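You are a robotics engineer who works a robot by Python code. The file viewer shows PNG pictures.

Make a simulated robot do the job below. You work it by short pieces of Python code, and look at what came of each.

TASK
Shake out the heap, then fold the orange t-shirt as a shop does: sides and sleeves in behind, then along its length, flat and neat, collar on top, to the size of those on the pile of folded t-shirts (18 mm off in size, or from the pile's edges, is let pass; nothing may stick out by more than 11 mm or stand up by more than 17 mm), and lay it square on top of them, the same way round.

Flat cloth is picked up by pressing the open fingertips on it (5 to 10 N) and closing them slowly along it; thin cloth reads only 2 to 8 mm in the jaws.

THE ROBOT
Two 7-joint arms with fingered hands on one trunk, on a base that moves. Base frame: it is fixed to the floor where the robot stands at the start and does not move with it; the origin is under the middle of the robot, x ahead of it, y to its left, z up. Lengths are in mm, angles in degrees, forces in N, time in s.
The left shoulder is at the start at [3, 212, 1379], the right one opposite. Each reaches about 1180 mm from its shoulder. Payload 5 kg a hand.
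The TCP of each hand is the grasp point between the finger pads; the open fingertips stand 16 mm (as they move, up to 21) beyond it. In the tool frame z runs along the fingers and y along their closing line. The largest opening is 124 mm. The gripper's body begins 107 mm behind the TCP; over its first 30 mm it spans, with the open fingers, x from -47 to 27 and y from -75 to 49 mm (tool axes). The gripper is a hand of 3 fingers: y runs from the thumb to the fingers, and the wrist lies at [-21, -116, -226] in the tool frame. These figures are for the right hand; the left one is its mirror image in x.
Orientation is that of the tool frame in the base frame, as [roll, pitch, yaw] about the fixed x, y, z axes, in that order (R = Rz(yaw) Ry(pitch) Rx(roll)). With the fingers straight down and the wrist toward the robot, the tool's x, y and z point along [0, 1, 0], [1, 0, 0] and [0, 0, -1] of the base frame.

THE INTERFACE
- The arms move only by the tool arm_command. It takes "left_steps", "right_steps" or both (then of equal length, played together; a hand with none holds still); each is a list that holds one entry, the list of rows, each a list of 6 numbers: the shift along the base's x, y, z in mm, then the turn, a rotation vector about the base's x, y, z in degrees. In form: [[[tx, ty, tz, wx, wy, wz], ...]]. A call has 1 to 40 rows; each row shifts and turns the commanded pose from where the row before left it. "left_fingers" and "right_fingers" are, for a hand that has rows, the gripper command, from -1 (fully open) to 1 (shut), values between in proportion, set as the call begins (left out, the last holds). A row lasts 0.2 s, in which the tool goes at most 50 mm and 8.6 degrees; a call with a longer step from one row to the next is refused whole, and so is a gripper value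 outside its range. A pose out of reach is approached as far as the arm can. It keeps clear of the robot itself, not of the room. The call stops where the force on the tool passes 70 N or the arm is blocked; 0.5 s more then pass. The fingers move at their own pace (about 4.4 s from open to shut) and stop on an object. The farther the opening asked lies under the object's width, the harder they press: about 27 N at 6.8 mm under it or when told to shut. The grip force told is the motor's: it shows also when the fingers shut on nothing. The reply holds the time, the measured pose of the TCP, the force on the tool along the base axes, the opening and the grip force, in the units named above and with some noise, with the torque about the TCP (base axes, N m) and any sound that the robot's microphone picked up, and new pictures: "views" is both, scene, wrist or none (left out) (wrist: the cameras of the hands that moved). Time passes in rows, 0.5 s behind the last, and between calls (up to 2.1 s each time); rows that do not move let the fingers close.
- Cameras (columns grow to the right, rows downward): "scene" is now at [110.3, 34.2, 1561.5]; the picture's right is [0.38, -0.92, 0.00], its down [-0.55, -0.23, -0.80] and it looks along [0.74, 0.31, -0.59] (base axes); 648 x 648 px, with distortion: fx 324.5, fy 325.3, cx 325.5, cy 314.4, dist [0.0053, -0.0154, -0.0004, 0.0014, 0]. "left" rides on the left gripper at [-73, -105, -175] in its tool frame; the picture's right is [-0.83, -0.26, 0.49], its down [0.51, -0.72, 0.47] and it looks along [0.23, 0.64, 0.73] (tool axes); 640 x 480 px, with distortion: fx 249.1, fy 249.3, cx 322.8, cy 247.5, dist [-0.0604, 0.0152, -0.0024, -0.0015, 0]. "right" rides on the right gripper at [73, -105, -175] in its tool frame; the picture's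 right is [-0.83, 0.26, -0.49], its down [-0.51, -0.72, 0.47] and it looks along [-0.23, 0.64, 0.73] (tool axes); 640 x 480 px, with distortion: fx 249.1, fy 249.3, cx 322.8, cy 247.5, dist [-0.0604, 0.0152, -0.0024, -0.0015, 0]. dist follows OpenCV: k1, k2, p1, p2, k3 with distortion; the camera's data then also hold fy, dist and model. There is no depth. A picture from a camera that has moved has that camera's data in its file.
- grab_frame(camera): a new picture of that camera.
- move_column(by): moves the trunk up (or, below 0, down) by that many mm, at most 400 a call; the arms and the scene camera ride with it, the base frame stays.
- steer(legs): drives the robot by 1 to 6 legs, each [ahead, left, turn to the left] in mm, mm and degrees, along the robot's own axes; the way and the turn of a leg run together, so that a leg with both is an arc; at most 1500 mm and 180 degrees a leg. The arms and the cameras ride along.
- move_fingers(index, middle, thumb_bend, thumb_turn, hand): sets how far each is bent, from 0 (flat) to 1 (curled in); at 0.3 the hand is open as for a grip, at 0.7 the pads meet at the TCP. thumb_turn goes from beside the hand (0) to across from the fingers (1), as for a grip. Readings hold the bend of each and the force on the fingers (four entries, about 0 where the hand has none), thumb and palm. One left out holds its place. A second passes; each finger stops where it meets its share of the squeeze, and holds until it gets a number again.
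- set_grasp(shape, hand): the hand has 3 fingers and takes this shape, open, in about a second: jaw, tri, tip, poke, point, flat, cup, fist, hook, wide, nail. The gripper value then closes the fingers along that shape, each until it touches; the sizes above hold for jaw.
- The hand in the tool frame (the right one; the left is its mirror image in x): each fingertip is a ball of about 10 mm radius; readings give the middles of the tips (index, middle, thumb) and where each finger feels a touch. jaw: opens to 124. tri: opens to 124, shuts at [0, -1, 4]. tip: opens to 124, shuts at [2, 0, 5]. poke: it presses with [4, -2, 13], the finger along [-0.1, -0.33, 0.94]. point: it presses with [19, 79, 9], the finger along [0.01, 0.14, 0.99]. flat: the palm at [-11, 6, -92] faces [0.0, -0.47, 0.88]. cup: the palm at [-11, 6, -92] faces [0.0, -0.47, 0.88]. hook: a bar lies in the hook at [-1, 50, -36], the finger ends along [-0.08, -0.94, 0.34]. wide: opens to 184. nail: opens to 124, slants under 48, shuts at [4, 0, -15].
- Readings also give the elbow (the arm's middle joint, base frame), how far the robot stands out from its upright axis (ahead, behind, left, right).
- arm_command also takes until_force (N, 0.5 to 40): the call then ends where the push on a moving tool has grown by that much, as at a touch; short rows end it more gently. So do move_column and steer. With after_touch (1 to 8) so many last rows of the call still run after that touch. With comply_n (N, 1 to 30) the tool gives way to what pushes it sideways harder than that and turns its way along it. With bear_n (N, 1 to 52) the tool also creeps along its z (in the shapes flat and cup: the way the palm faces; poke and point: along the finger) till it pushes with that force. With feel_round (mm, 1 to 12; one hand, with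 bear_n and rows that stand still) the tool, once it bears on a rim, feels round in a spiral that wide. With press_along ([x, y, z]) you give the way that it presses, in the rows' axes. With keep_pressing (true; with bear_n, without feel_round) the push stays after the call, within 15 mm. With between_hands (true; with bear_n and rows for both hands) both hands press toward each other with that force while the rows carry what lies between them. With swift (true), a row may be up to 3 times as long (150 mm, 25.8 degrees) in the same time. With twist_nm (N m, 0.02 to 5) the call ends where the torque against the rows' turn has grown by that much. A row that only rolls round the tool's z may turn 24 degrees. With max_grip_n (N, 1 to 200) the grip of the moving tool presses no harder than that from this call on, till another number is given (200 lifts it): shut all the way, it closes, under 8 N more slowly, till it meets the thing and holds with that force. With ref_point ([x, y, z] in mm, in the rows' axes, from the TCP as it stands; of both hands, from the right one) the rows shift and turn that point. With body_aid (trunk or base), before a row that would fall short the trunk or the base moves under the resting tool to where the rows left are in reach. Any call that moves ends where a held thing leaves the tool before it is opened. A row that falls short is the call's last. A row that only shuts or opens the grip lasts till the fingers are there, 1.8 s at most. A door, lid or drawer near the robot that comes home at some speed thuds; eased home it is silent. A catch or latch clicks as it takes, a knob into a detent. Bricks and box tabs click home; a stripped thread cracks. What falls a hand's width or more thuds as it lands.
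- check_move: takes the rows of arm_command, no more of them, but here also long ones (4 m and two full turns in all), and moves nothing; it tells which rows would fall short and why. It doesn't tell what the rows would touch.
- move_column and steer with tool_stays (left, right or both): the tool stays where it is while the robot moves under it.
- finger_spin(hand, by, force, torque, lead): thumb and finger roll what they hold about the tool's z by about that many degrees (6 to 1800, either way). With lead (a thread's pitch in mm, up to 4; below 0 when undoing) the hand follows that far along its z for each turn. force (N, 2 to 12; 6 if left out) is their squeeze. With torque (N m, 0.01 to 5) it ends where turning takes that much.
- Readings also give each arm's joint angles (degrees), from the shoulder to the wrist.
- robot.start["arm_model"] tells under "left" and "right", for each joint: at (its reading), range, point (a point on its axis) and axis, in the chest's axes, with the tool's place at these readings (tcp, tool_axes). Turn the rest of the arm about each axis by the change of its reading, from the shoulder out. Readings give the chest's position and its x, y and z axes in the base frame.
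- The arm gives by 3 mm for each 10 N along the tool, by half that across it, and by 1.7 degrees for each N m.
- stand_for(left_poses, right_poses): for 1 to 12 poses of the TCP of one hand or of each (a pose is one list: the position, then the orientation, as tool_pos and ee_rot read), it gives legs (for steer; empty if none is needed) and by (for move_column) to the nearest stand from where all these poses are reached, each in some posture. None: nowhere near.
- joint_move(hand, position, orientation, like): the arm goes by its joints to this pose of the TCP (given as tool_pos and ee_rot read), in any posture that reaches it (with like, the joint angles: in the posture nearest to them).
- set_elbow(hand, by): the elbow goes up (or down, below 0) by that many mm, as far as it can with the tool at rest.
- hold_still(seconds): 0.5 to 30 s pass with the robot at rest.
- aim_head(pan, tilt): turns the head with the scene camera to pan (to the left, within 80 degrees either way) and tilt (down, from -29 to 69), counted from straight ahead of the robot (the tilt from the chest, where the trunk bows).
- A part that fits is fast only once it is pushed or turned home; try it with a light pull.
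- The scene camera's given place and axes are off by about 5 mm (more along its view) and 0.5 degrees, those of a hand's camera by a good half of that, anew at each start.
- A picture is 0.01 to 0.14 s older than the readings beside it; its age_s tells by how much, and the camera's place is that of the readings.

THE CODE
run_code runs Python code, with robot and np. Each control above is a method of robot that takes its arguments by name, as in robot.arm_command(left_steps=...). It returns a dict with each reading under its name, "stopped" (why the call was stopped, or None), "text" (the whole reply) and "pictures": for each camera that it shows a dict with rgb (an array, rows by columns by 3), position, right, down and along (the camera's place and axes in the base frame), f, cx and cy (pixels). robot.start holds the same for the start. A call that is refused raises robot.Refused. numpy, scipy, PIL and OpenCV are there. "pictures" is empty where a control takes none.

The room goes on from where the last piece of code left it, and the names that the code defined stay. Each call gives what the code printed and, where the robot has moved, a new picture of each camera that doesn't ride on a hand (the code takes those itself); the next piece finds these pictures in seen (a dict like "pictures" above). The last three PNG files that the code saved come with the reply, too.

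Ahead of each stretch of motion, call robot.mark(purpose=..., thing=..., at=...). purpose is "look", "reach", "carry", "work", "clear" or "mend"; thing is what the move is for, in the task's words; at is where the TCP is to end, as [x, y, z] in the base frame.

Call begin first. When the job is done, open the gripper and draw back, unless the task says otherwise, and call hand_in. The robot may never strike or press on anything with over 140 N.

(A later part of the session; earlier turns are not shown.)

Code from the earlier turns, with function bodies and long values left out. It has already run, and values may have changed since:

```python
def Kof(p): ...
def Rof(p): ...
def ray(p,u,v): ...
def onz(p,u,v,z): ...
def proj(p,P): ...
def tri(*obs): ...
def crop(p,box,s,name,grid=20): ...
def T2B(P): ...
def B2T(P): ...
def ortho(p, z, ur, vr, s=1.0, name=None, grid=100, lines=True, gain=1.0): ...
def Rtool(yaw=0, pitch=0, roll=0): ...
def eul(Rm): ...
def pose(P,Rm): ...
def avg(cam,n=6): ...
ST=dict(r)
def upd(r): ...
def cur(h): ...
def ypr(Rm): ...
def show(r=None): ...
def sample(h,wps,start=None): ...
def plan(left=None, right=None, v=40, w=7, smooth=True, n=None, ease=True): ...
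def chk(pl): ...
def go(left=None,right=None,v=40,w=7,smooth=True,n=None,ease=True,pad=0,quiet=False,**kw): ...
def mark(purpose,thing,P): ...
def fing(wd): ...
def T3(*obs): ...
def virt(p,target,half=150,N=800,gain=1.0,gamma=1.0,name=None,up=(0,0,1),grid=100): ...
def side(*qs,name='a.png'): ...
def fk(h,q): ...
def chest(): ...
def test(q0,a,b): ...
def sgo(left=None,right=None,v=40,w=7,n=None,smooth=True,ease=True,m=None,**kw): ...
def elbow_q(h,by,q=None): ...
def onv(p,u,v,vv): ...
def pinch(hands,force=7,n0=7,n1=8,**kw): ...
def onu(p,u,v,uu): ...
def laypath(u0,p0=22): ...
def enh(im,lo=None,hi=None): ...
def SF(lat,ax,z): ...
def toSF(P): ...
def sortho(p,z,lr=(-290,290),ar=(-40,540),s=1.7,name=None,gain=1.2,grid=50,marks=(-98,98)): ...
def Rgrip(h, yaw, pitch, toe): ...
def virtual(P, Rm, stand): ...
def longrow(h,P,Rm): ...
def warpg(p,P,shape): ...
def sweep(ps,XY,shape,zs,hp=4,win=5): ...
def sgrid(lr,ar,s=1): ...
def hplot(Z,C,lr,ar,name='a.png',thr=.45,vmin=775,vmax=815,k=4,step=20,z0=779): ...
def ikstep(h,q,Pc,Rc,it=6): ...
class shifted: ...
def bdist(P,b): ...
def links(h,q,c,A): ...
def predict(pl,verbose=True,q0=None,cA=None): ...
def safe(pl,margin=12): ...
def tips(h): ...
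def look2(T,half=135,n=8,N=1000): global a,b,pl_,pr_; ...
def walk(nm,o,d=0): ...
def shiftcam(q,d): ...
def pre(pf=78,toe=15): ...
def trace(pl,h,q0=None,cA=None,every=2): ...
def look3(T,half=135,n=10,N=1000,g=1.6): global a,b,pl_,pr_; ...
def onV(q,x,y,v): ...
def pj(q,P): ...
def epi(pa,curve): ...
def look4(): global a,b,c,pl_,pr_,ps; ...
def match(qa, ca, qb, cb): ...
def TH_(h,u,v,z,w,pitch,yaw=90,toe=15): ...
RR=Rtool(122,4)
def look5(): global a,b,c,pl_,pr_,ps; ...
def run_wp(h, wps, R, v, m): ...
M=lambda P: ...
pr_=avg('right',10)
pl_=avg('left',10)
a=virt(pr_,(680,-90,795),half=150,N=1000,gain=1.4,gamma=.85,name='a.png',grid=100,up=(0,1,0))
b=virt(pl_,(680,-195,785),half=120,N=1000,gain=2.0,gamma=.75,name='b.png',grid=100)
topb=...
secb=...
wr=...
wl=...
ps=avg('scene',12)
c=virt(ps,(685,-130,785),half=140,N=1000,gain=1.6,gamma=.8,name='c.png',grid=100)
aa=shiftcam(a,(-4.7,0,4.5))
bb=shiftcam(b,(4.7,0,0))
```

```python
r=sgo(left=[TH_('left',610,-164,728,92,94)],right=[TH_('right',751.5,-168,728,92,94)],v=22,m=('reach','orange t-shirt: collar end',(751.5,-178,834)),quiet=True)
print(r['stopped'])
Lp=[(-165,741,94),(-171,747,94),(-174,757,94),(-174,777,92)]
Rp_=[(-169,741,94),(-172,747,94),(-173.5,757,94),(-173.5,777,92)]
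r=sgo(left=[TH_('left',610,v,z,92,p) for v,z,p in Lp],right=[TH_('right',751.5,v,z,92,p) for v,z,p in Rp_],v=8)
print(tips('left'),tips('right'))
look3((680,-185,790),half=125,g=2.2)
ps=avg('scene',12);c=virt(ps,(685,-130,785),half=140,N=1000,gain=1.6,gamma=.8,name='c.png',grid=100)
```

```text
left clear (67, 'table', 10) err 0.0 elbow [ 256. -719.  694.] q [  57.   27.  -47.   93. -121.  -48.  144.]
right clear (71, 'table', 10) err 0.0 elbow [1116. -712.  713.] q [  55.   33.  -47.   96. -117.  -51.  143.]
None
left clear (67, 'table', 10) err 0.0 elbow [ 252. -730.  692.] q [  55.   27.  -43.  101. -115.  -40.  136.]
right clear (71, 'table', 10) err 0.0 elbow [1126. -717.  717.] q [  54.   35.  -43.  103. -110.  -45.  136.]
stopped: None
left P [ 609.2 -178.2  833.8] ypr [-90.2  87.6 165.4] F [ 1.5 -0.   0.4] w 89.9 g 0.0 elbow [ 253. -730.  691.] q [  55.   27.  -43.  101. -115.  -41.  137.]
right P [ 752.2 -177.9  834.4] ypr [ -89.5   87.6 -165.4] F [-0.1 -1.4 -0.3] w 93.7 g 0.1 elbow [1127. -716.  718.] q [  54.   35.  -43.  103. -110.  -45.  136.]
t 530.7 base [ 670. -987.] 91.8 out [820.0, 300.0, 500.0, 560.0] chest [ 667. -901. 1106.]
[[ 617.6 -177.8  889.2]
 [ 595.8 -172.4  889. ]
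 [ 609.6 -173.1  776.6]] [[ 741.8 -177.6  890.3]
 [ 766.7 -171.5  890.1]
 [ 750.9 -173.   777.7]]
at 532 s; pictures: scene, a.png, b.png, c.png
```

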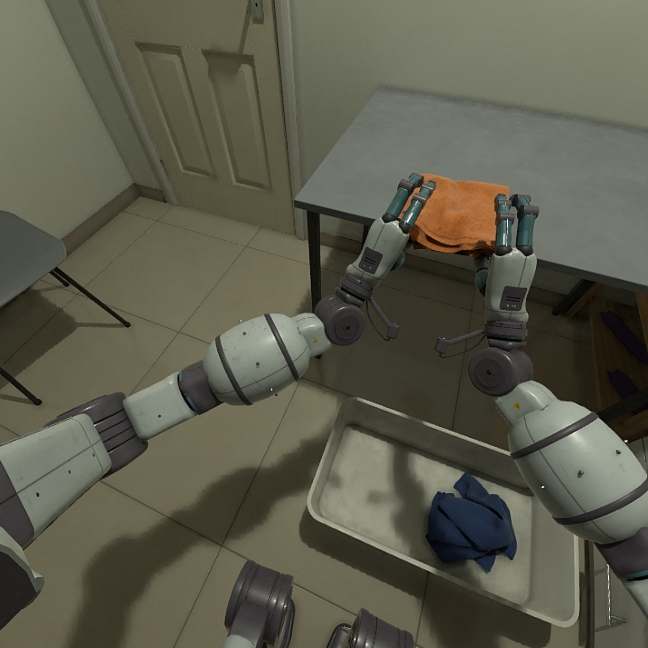

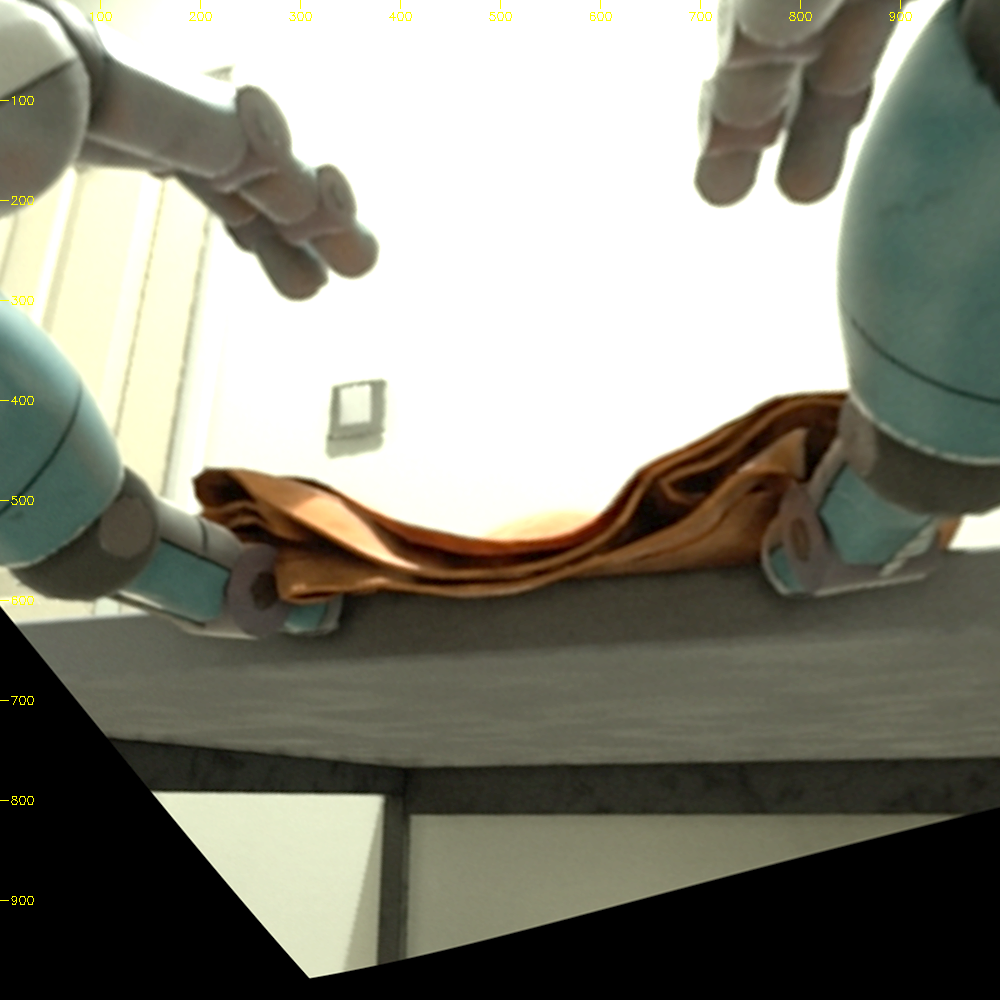

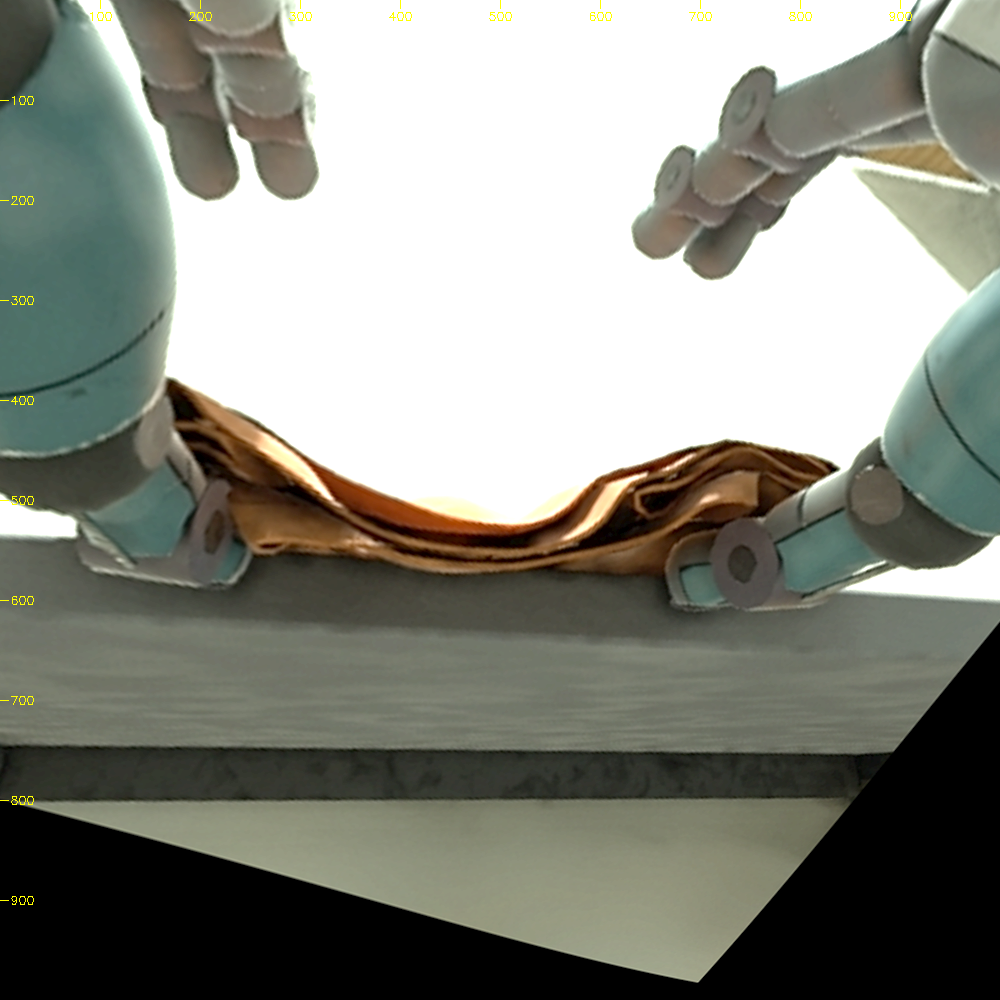

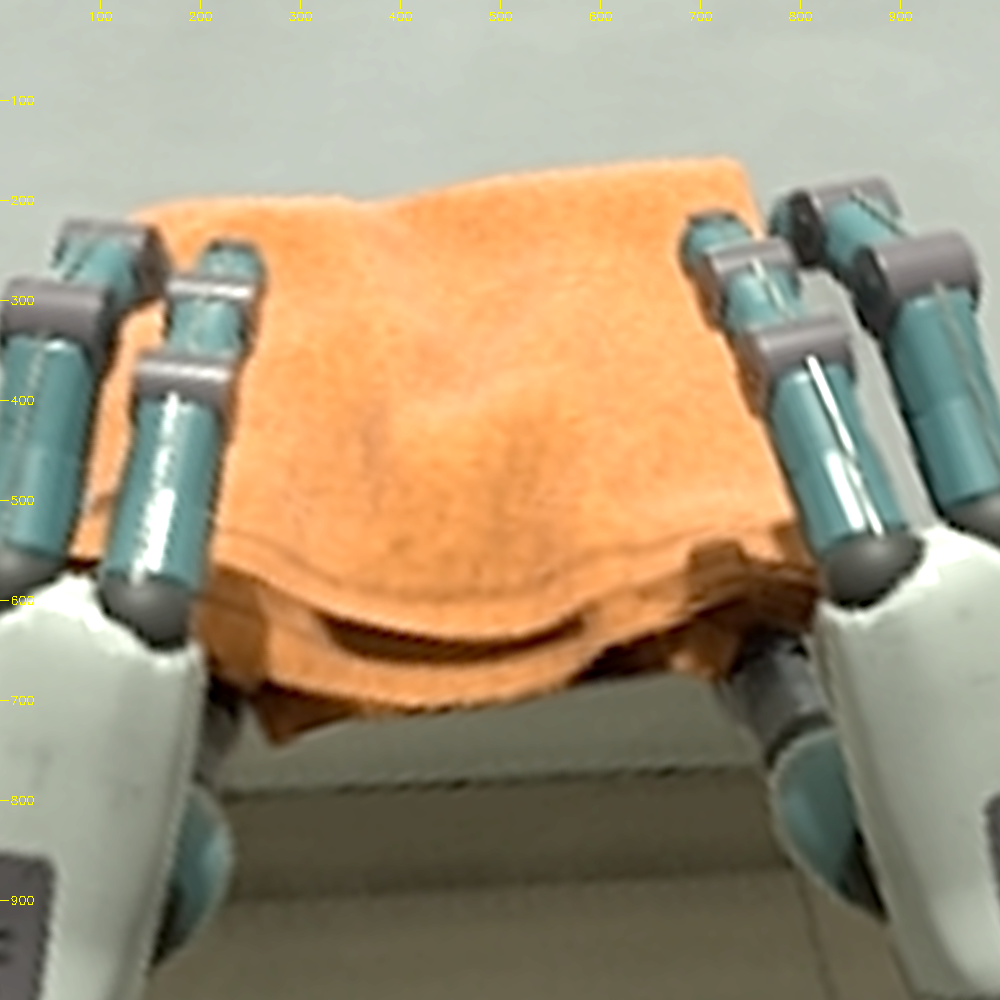

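```python
RL=Rgrip('left',90,92,15);RR=Rgrip('right',90,92,15)
r=sgo(left=[((610,-176.5,793),RL)],right=[((751.5,-176.5,793),RR)],n=16,ease=False,pad=4,left_fingers=1,right_fingers=1,max_grip_n=12,m=('reach','orange t-shirt: pinch the collar end',(751.5,-176.5,793)))
print(tips('left'),tips('right'))
look3((680,-185,790),half=125,g=2.2)
ps=avg('scene',12);c=virt(ps,(685,-130,785),half=140,N=1000,gain=1.6,gamma=.8,name='c.png',grid=100)
```

```text
left clear (74, 'table', 10) err 0.0 elbow [ 254. -729.  690.] q [  55.   27.  -45.   97. -118.  -44.  141.]
right clear (74, 'table', 10) err 0.0 elbow [1121. -717.  713.] q [  54.   34.  -46.   99. -113.  -49.  140.]
stopped: None
left P [ 610.1 -177.2  794.7] ypr [-82.4  88.2 157.6] F [ 1.9 -1.7  1.1] w 0.0 g 5.9 elbow [ 253. -730.  691.] q [  55.   27.  -45.   97. -118.  -44.  140.]
right P [ 751.4 -177.6  792.6] ypr [ -90.    88.  -165.3] F [-0.6 -5.4  0.5] w 0.0 g 12.0 elbow [1120. -718.  713.] q [  54.   34.  -46.   99. -113.  -49.  139.]
t 536.1 base [ 670. -987.] 91.8 out [830.0, 300.0, 500.0, 550.0] chest [ 667. -902. 1106.]
[[ 620.3 -174.5  797.5]
 [ 596.  -167.6  799. ]
 [ 611.5 -172.   774.7]] [[ 741.5 -174.4  798.9]
 [ 765.2 -167.4  798.7]
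 [ 750.6 -171.6  775.8]]
at 537 s; pictures: scene, a.png, b.png, c.png
```

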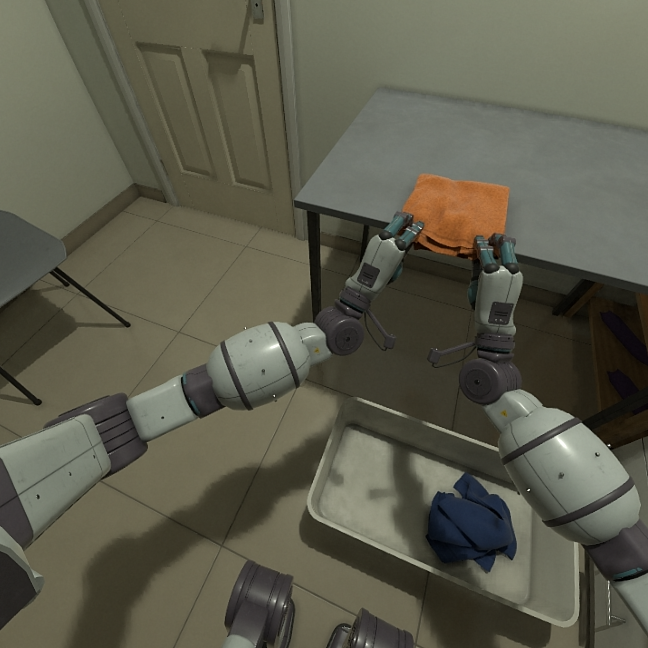

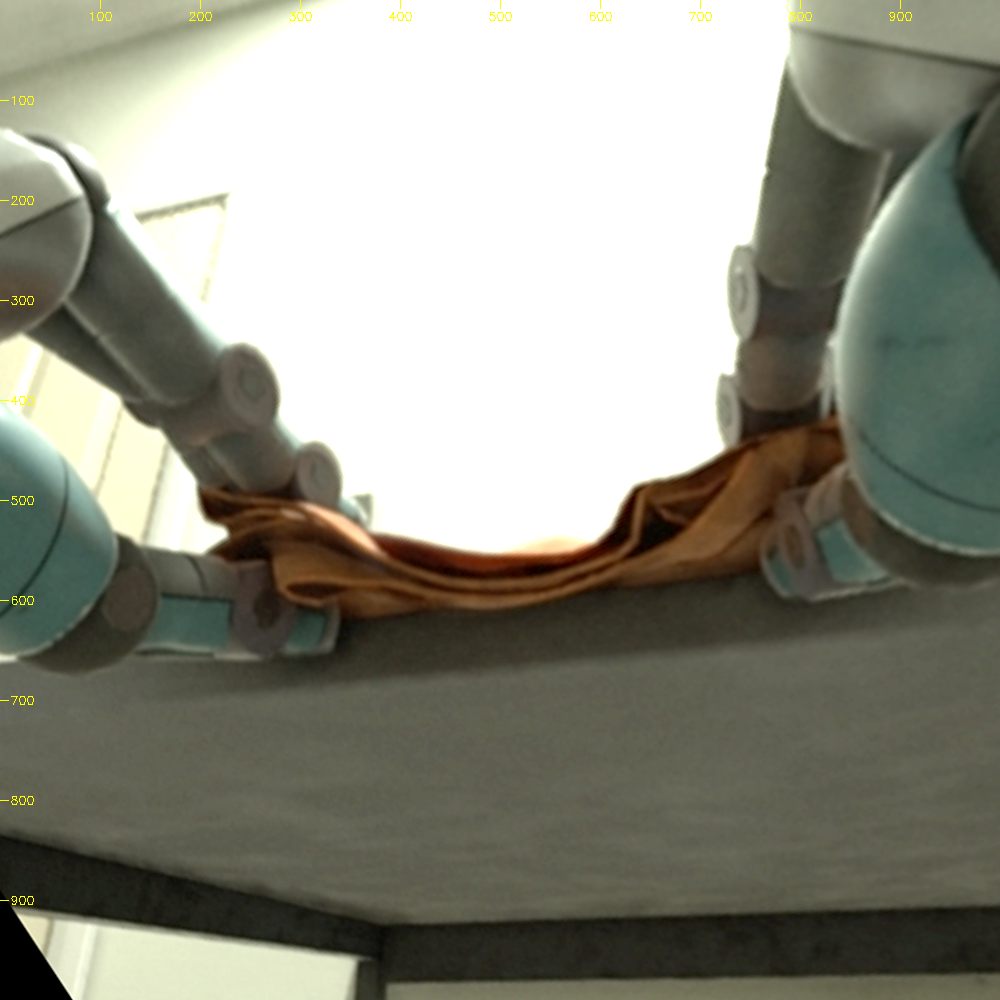

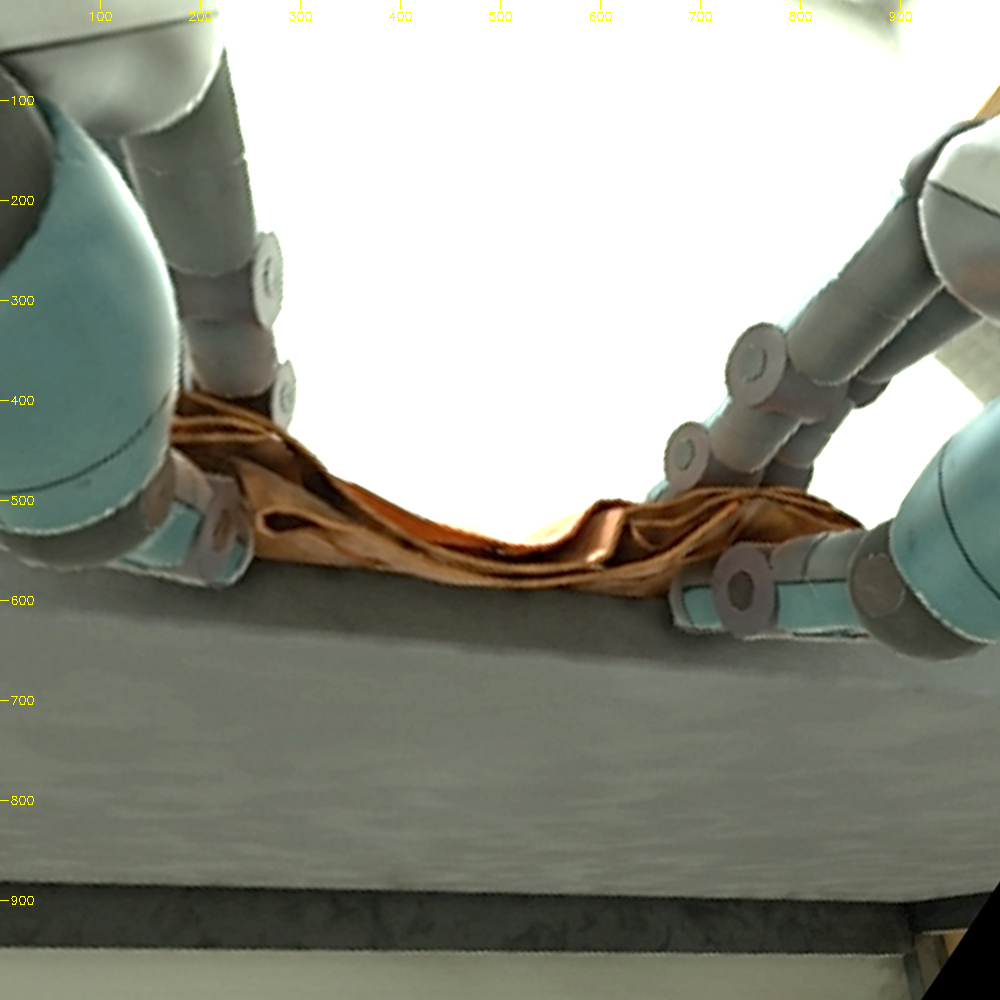

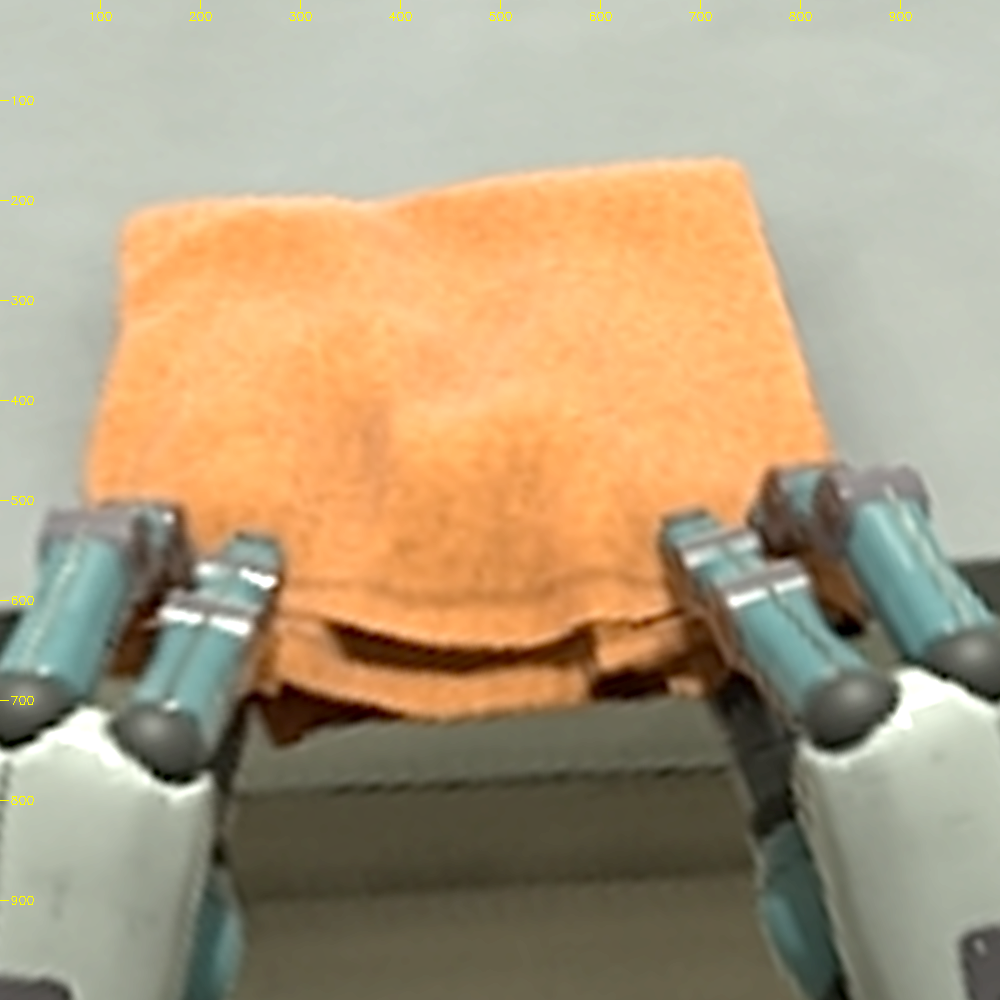

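```python
r=sgo(left=[((610,-180,803),Rgrip('left',90,90,15))],right=[((751.5,-180,803),Rgrip('right',90,90,15))],n=3,ease=False,pad=1,m=('carry','orange t-shirt',(751.5,-80,1060)))
print(tips('left'),tips('right'))
path=[(-172,850,72),(-135,930,45),(-95,1000,22),(-80,1060,10)]
wl=[((610,v,z),Rgrip('left',90,p,15)) for v,z,p in path];wr=[((752.5,v,z),Rgrip('right',90,p,15)) for v,z,p in path]
pl=plan(wl,wr,v=22,w=5);print(len(pl['left_steps'][0]),safe(pl))
```

```text
left clear (76, 'table', 10) err 0.0 elbow [ 252. -736.  689.] q [  54.   27.  -44.  100. -115.  -41.  137.]
right clear (76, 'table', 10) err 0.0 elbow [1124. -723.  713.] q [  53.   34.  -44.  102. -110.  -46.  137.]
stopped: None
left P [ 609.8 -179.4  802.7] ypr [165.   89.9 -90. ] F [2.3 0.  0.4] w 0.0 g 5.0 elbow [ 252. -736.  689.] q [  54.   28.  -44.  100. -115.  -41.  138.]
right P [ 752.3 -177.6  803.4] ypr [15.1 89.7 90. ] F [-0.6 -0.6 -0.3] w 0.0 g 4.9 elbow [1121. -724.  711.] q [  53.   34.  -44.  102. -110.  -45.  137.]
t 538.5 base [ 670. -987.] 91.8 out [830.0, 300.0, 500.0, 560.0] chest [ 667. -901. 1106.]
[[ 619.9 -176.1  808.1]
 [ 596.3 -169.3  808. ]
 [ 610.8 -175.1  784.7]] [[ 743.8 -174.2  807.5]
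 [ 766.2 -167.6  807.5]
 [ 750.8 -172.3  784.7]]
left clear (80, 'table', 10) err 0.0 elbow [ 265. -465.  983.] q [108.  25. -43.  94.  44. -87.  49.]
right clear (63, 'chest', 2) err 0.0 elbow [1110. -469.  999.] q [109.  34. -46.  96.  49. -84.  51.]
18 True
at 539 s; pictures: scene
```

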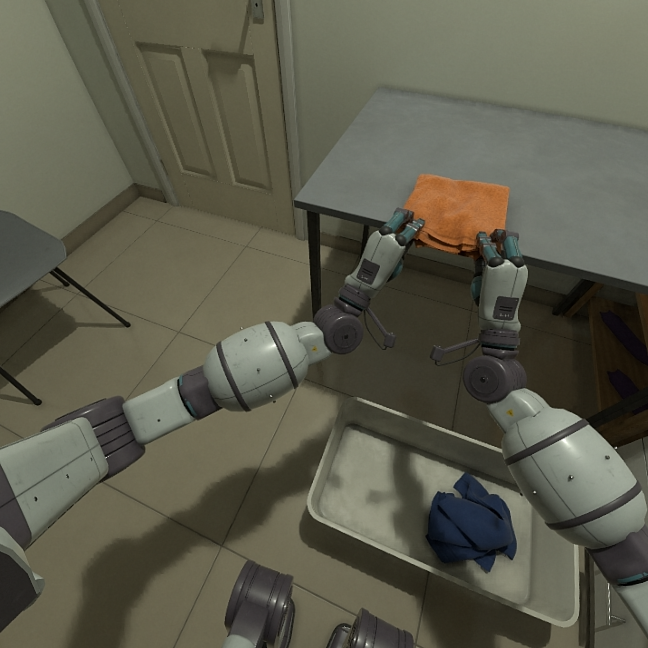

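```python
print(r['text'][:2500])
```

```text
t: 538.5
left_tool_pos: [635.6, 6.7, 802.7]
left_ee_rot: [90.0, 0.1, -178.0]
left_contact_force: [2.2, 0.7, 0.4]
left_torque: [-0.04, -0.16, 0.32]
left_width: 0.0
left_grip_force: 5.0
left_shape: jaw
left_bend: [0.7, 0.71, 0.7, 1.0]
left_finger forces: [0.1, 0.1, 0.0, 0.0, 0.0, 0.0]
left_fingertips: [[-8.9, 5.4, 5.8], [15.6, 5.3, 6.3], [0.2, -18.0, 4.4]]
left_joint angles: [54.1, 27.5, -44.0, 99.6, -114.9, -41.3, 137.6]
left_elbow: [456.1, -629.9, 689.0]
right_tool_pos: [771.4, 50.1, 803.4]
right_ee_rot: [90.0, -0.3, -147.9]
right_contact_force: [-0.4, -0.7, -0.3]
right_torque: [-0.03, 0.04, -0.1]
right_width: 0.0
right_grip_force: 4.9
right_shape: jaw
right_bend: [0.69, 0.71, 0.7, 1.0]
right_finger forces: [0.0, 0.1, 0.0, 0.0, 0.1, 0.0]
right_fingertips: [[7.4, 4.1, 5.5], [-16.0, 4.2, 6.1], [0.0, -18.7, 5.5]]
right_joint angles: [53.2, 34.1, -43.5, 101.6, -110.5, -45.2, 137.3]
right_elbow: [1284.0, -364.0, 711.0]
left joints allow a turn about the tool's z of: [270.0, -210.0]
right joints allow a turn about the tool's z of: [210.0, -260.0]
trunk travel left (down, up): [-284.0, 280.0]
robot x, y, heading: [929.5, -747.7, 108.8]
stands out: [830.0, 300.0, 500.0, 560.0]
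chest position: [901.8, -666.7, 1106.3]
chest axes: [[-0.2606, 0.7686, -0.5842], [-0.9471, -0.321, 0.0002], [-0.1874, 0.5533, 0.8116]]
head pan, tilt: [20.0, 54.0]
stops so far: 3
at 539 s; pictures: none, as the robot has not moved
```

```python
r=robot.arm_command(left_steps=[[[0]*6]*4],right_steps=[[[0]*6]*4],left_fingers=1,right_fingers=1,max_grip_n=12);upd(r)
for h in ('left','right'): print(h,ST[h+'_width'],ST[h+'_grip_force'],ST[h+'_bend'],ST[h+'_finger forces'],ST[h+'_fingertips'])
print(r['stopped'])
look3((680,-185,795),half=110,g=2.2)
```

```text
left 0.0 5.5 [0.7, 0.71, 0.7, 1.0] [0.0, 0.0, 0.0, 0.0, 0.0, 0.0] [[-8.9, 5.4, 5.8], [15.6, 5.3, 6.3], [0.2, -18.0, 4.4]]
right 0.0 5.4 [0.69, 0.71, 0.7, 1.0] [0.0, 0.0, 0.0, 0.0, 0.0, 0.1] [[7.4, 4.1, 5.5], [-16.0, 4.2, 6.1], [0.0, -18.7, 5.5]]
None
at 542 s; pictures: scene, a.png, b.png
```

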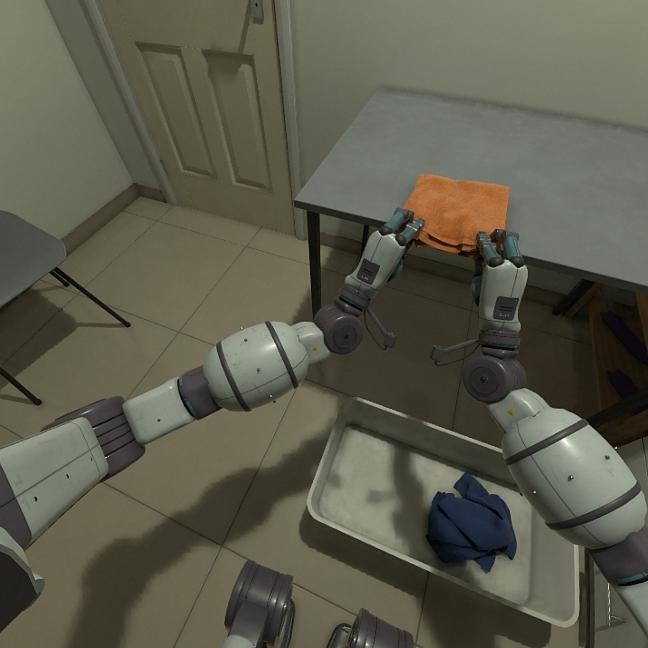

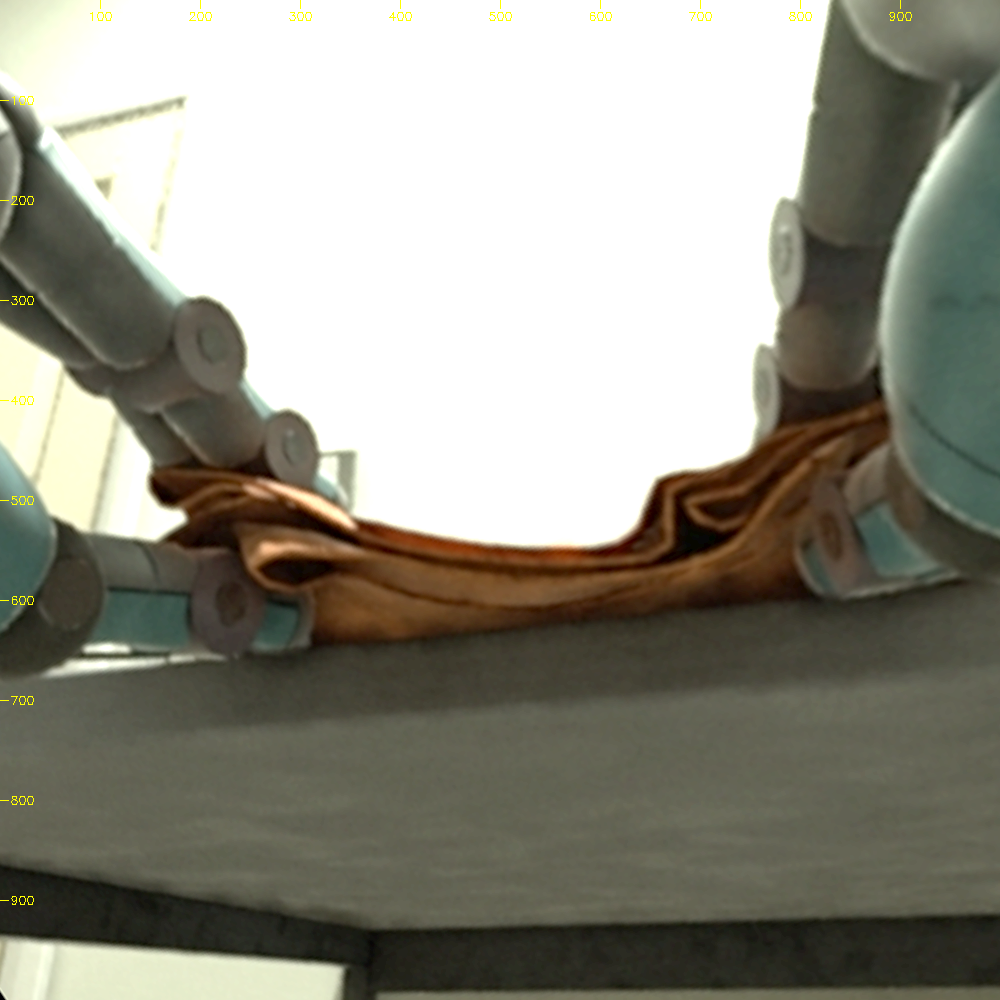

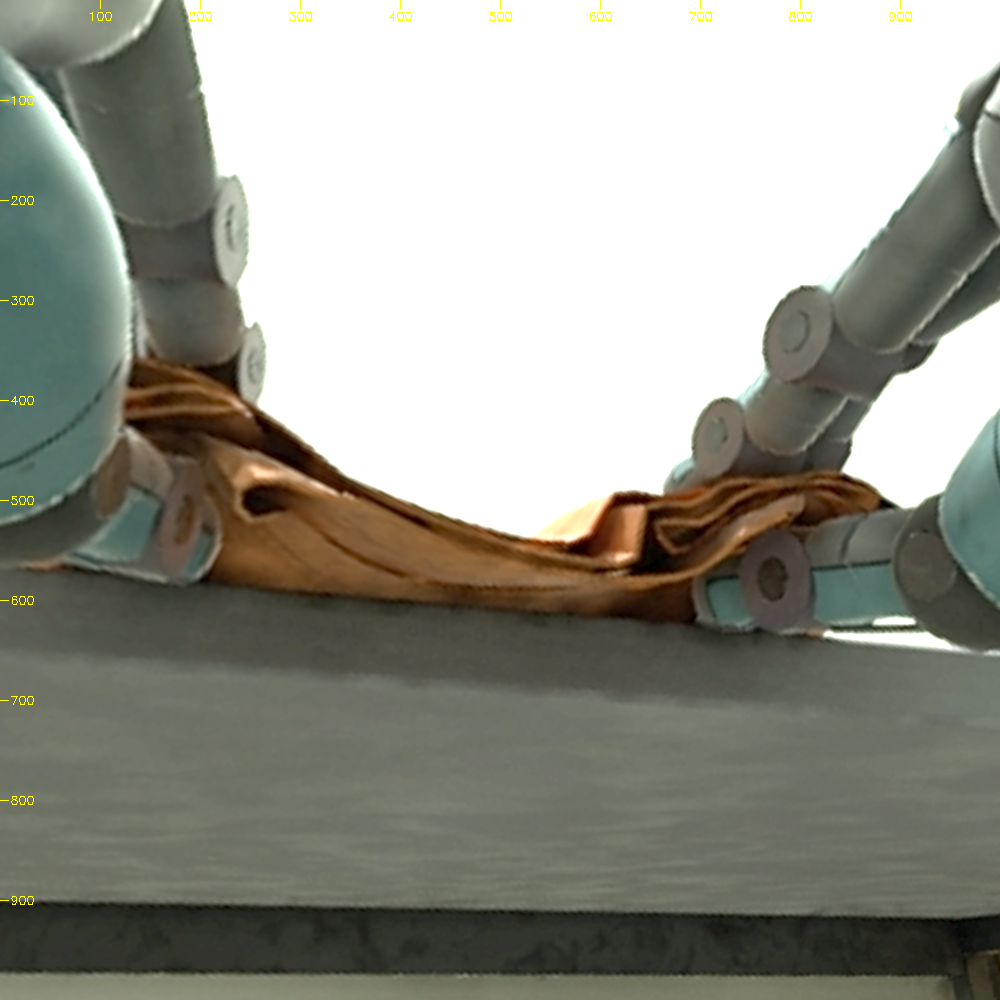

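```python
path=[(-172,850,72),(-140,920,48)]
wl=[((610,v,z),Rgrip('left',90,p,15)) for v,z,p in path];wr=[((752,v,z),Rgrip('right',90,p,15)) for v,z,p in path]
r=sgo(wl,wr,v=18,w=5,m=('carry','orange t-shirt',(752.5,-80,1060)))
for h in ('left','right'): print(h,ST[h+'_width'],ST[h+'_grip_force'],ST[h+'_bend'],ST[h+'_finger forces'],ST[h+'_fingertips'])
look3((680,-120,890),half=140,g=1.8)
ps=avg('scene',12);c=virt(ps,(685,-100,860),half=150,N=1000,gain=1.6,gamma=.8,name='c.png',grid=100)
```

```text
left clear (79, 'table', 10) err 0.0 elbow [ 201. -612.  798.] q [ 76.  34. -45. 118.  -6. -54.  64.]
right clear (62, 'chest', 2) err 0.0 elbow [1176. -612.  830.] q [ 76.  43. -45. 121.  -5. -53.  69.]
stopped: None
left P [ 610.3 -140.1  919.7] ypr [ 90.3  47.9 -15.5] F [ 1.3  0.4 -0.2] w 0.0 g 5.1 elbow [ 201. -611.  798.] q [ 76.  34. -45. 118.  -6. -54.  64.]
right P [ 751.8 -140.1  919.8] ypr [90.4 47.8 14.4] F [-0.3 -0.3  0.3] w 0.0 g 5.4 elbow [1176. -611.  830.] q [ 76.  43. -45. 121.  -5. -54.  69.]
t 544.6 base [ 670. -987.] 91.8 out [870.0, 300.0, 550.0, 610.0] chest [ 667. -901. 1106.]
left 0.0 5.1 [0.7, 0.71, 0.7, 1.0] [0.0, 0.0, 0.0, 0.0, 0.1, 0.1] [[-7.1, 4.6, 5.3], [15.4, 2.9, 4.8], [0.5, -19.8, 5.0]]
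right 0.0 5.4 [0.7, 0.71, 0.7, 1.0] [0.0, 0.0, 0.0, 0.0, 0.0, 0.0] [[8.3, 2.2, 4.9], [-15.8, 3.1, 6.2], [-0.3, -20.3, 6.3]]
at 545 s; pictures: scene, a.png, b.png, c.png
```

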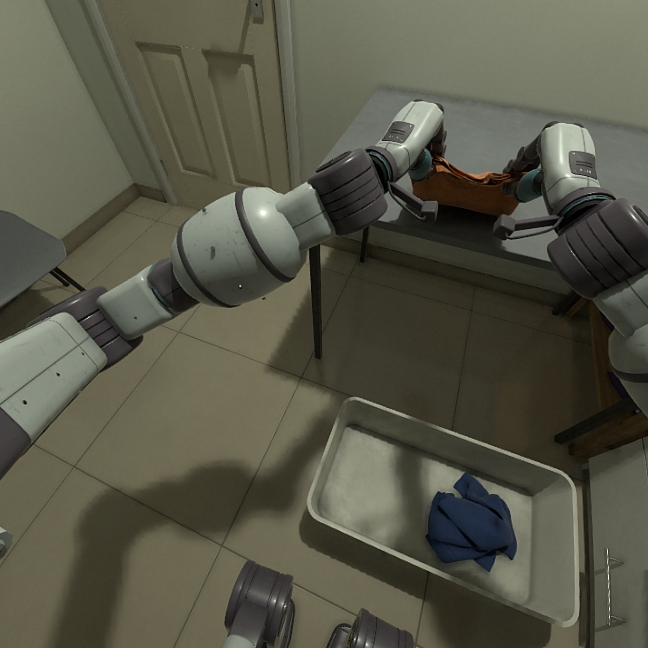

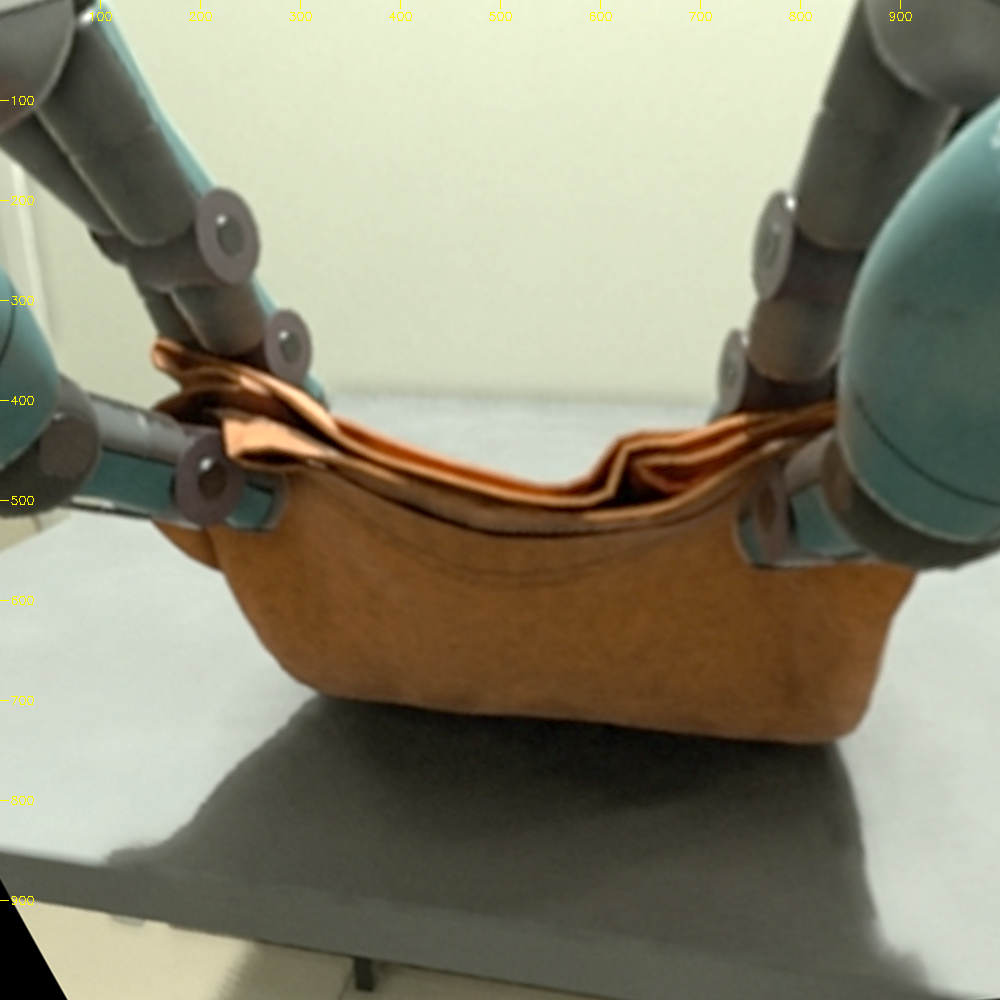

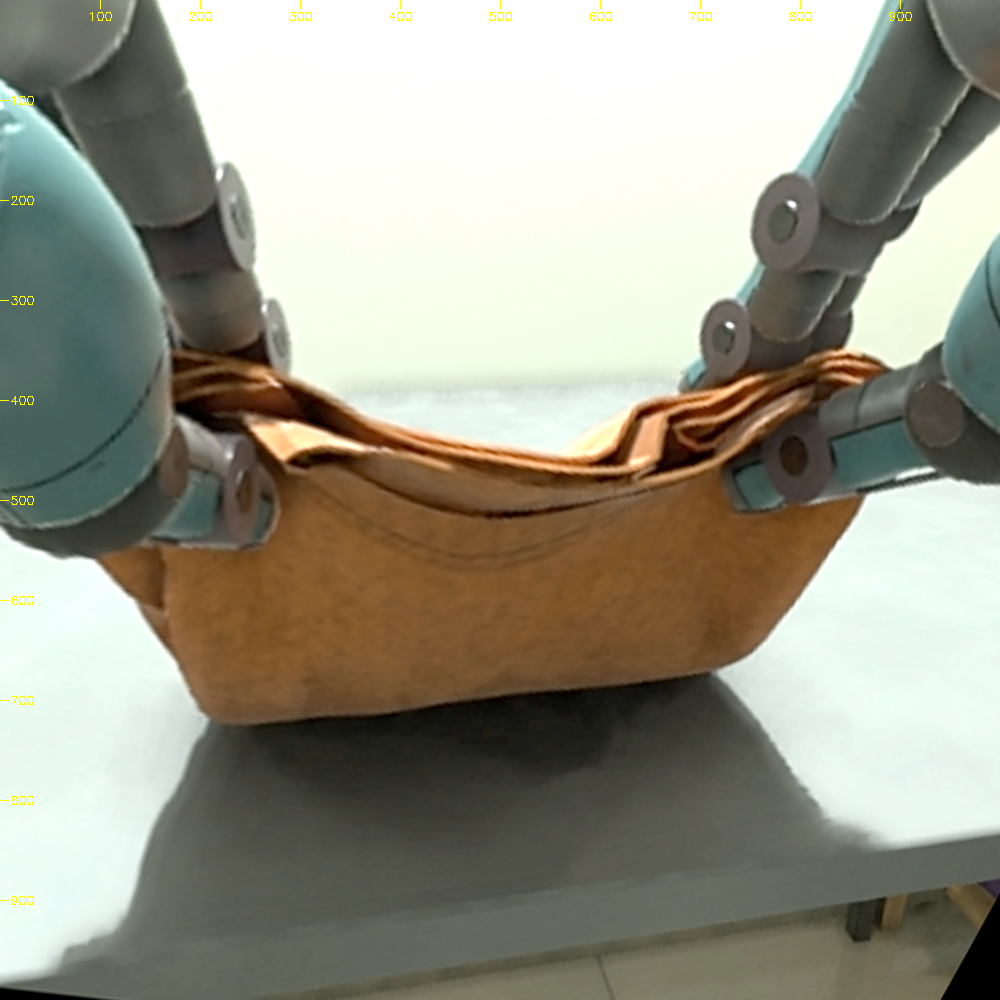

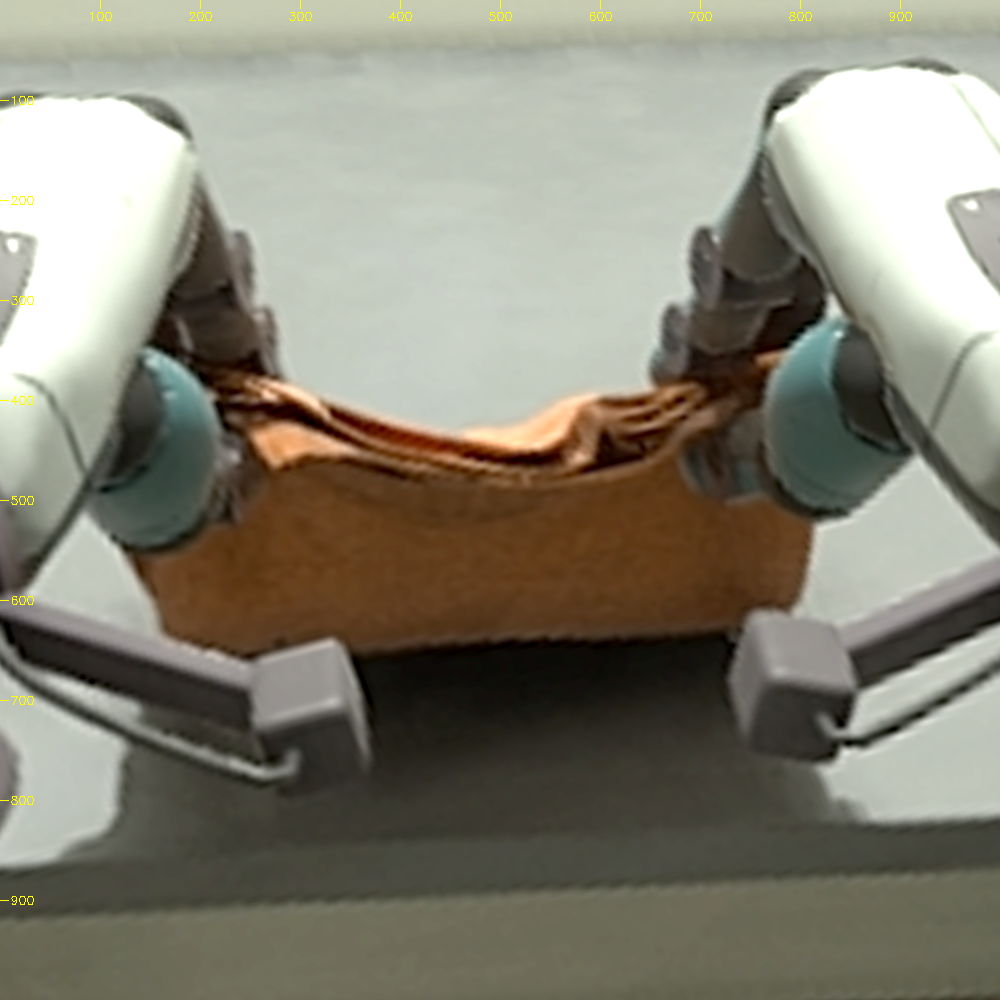

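```python
path=[(-98,995,24),(-80,1062,8)]
wl=[((610,v,z),Rgrip('left',90,p,15)) for v,z,p in path];wr=[((753,v,z),Rgrip('right',90,p,15)) for v,z,p in path]
r=sgo(wl,wr,v=16,w=4,m=('carry','orange t-shirt',(753,-80,1062)))
for h in ('left','right'): print(h,ST[h+'_width'],ST[h+'_grip_force'],ST[h+'_fingertips'])
look3((680,-80,985),half=135,g=1.8)
ps=avg('scene',12);c=virt(ps,(685,-80,960),half=160,N=1000,gain=1.6,gamma=.8,name='c.png',grid=100)
```

```text
left clear (172, 'table', 10) err 0.0 elbow [ 269. -462.  988.] q [109.  24. -43.  92.  46. -88.  49.]
right clear (65, 'chest', 2) err 0.0 elbow [1105. -466. 1003.] q [110.  33. -45.  95.  50. -86.  50.]
stopped: None
left P [ 609.8  -79.7 1062.1] ypr [ 89.7   8.  -14.6] F [ 0.7  0.6 -0.6] w 0.0 g 5.6 elbow [ 273. -461.  986.] q [108.  24. -42.  92.  45. -89.  48.]
right P [ 753.4  -80.3 1061.7] ypr [90.1  8.  15.2] F [-0.6 -0.2  0.2] w 0.0 g 5.6 elbow [1104. -466. 1000.] q [109.  33. -45.  95.  50. -86.  50.]
t 547.9 base [ 670. -987.] 91.8 out [950.0, 300.0, 480.0, 540.0] chest [ 667. -901. 1107.]
left 0.0 5.6 [[-8.8, 3.3, 4.5], [15.4, 2.9, 4.8], [0.5, -19.8, 5.0]]
right 0.0 5.6 [[9.1, 3.1, 5.7], [-15.8, 3.1, 6.2], [-0.3, -20.3, 6.3]]
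at 552 s; pictures: scene, a.png, b.png, c.png
```

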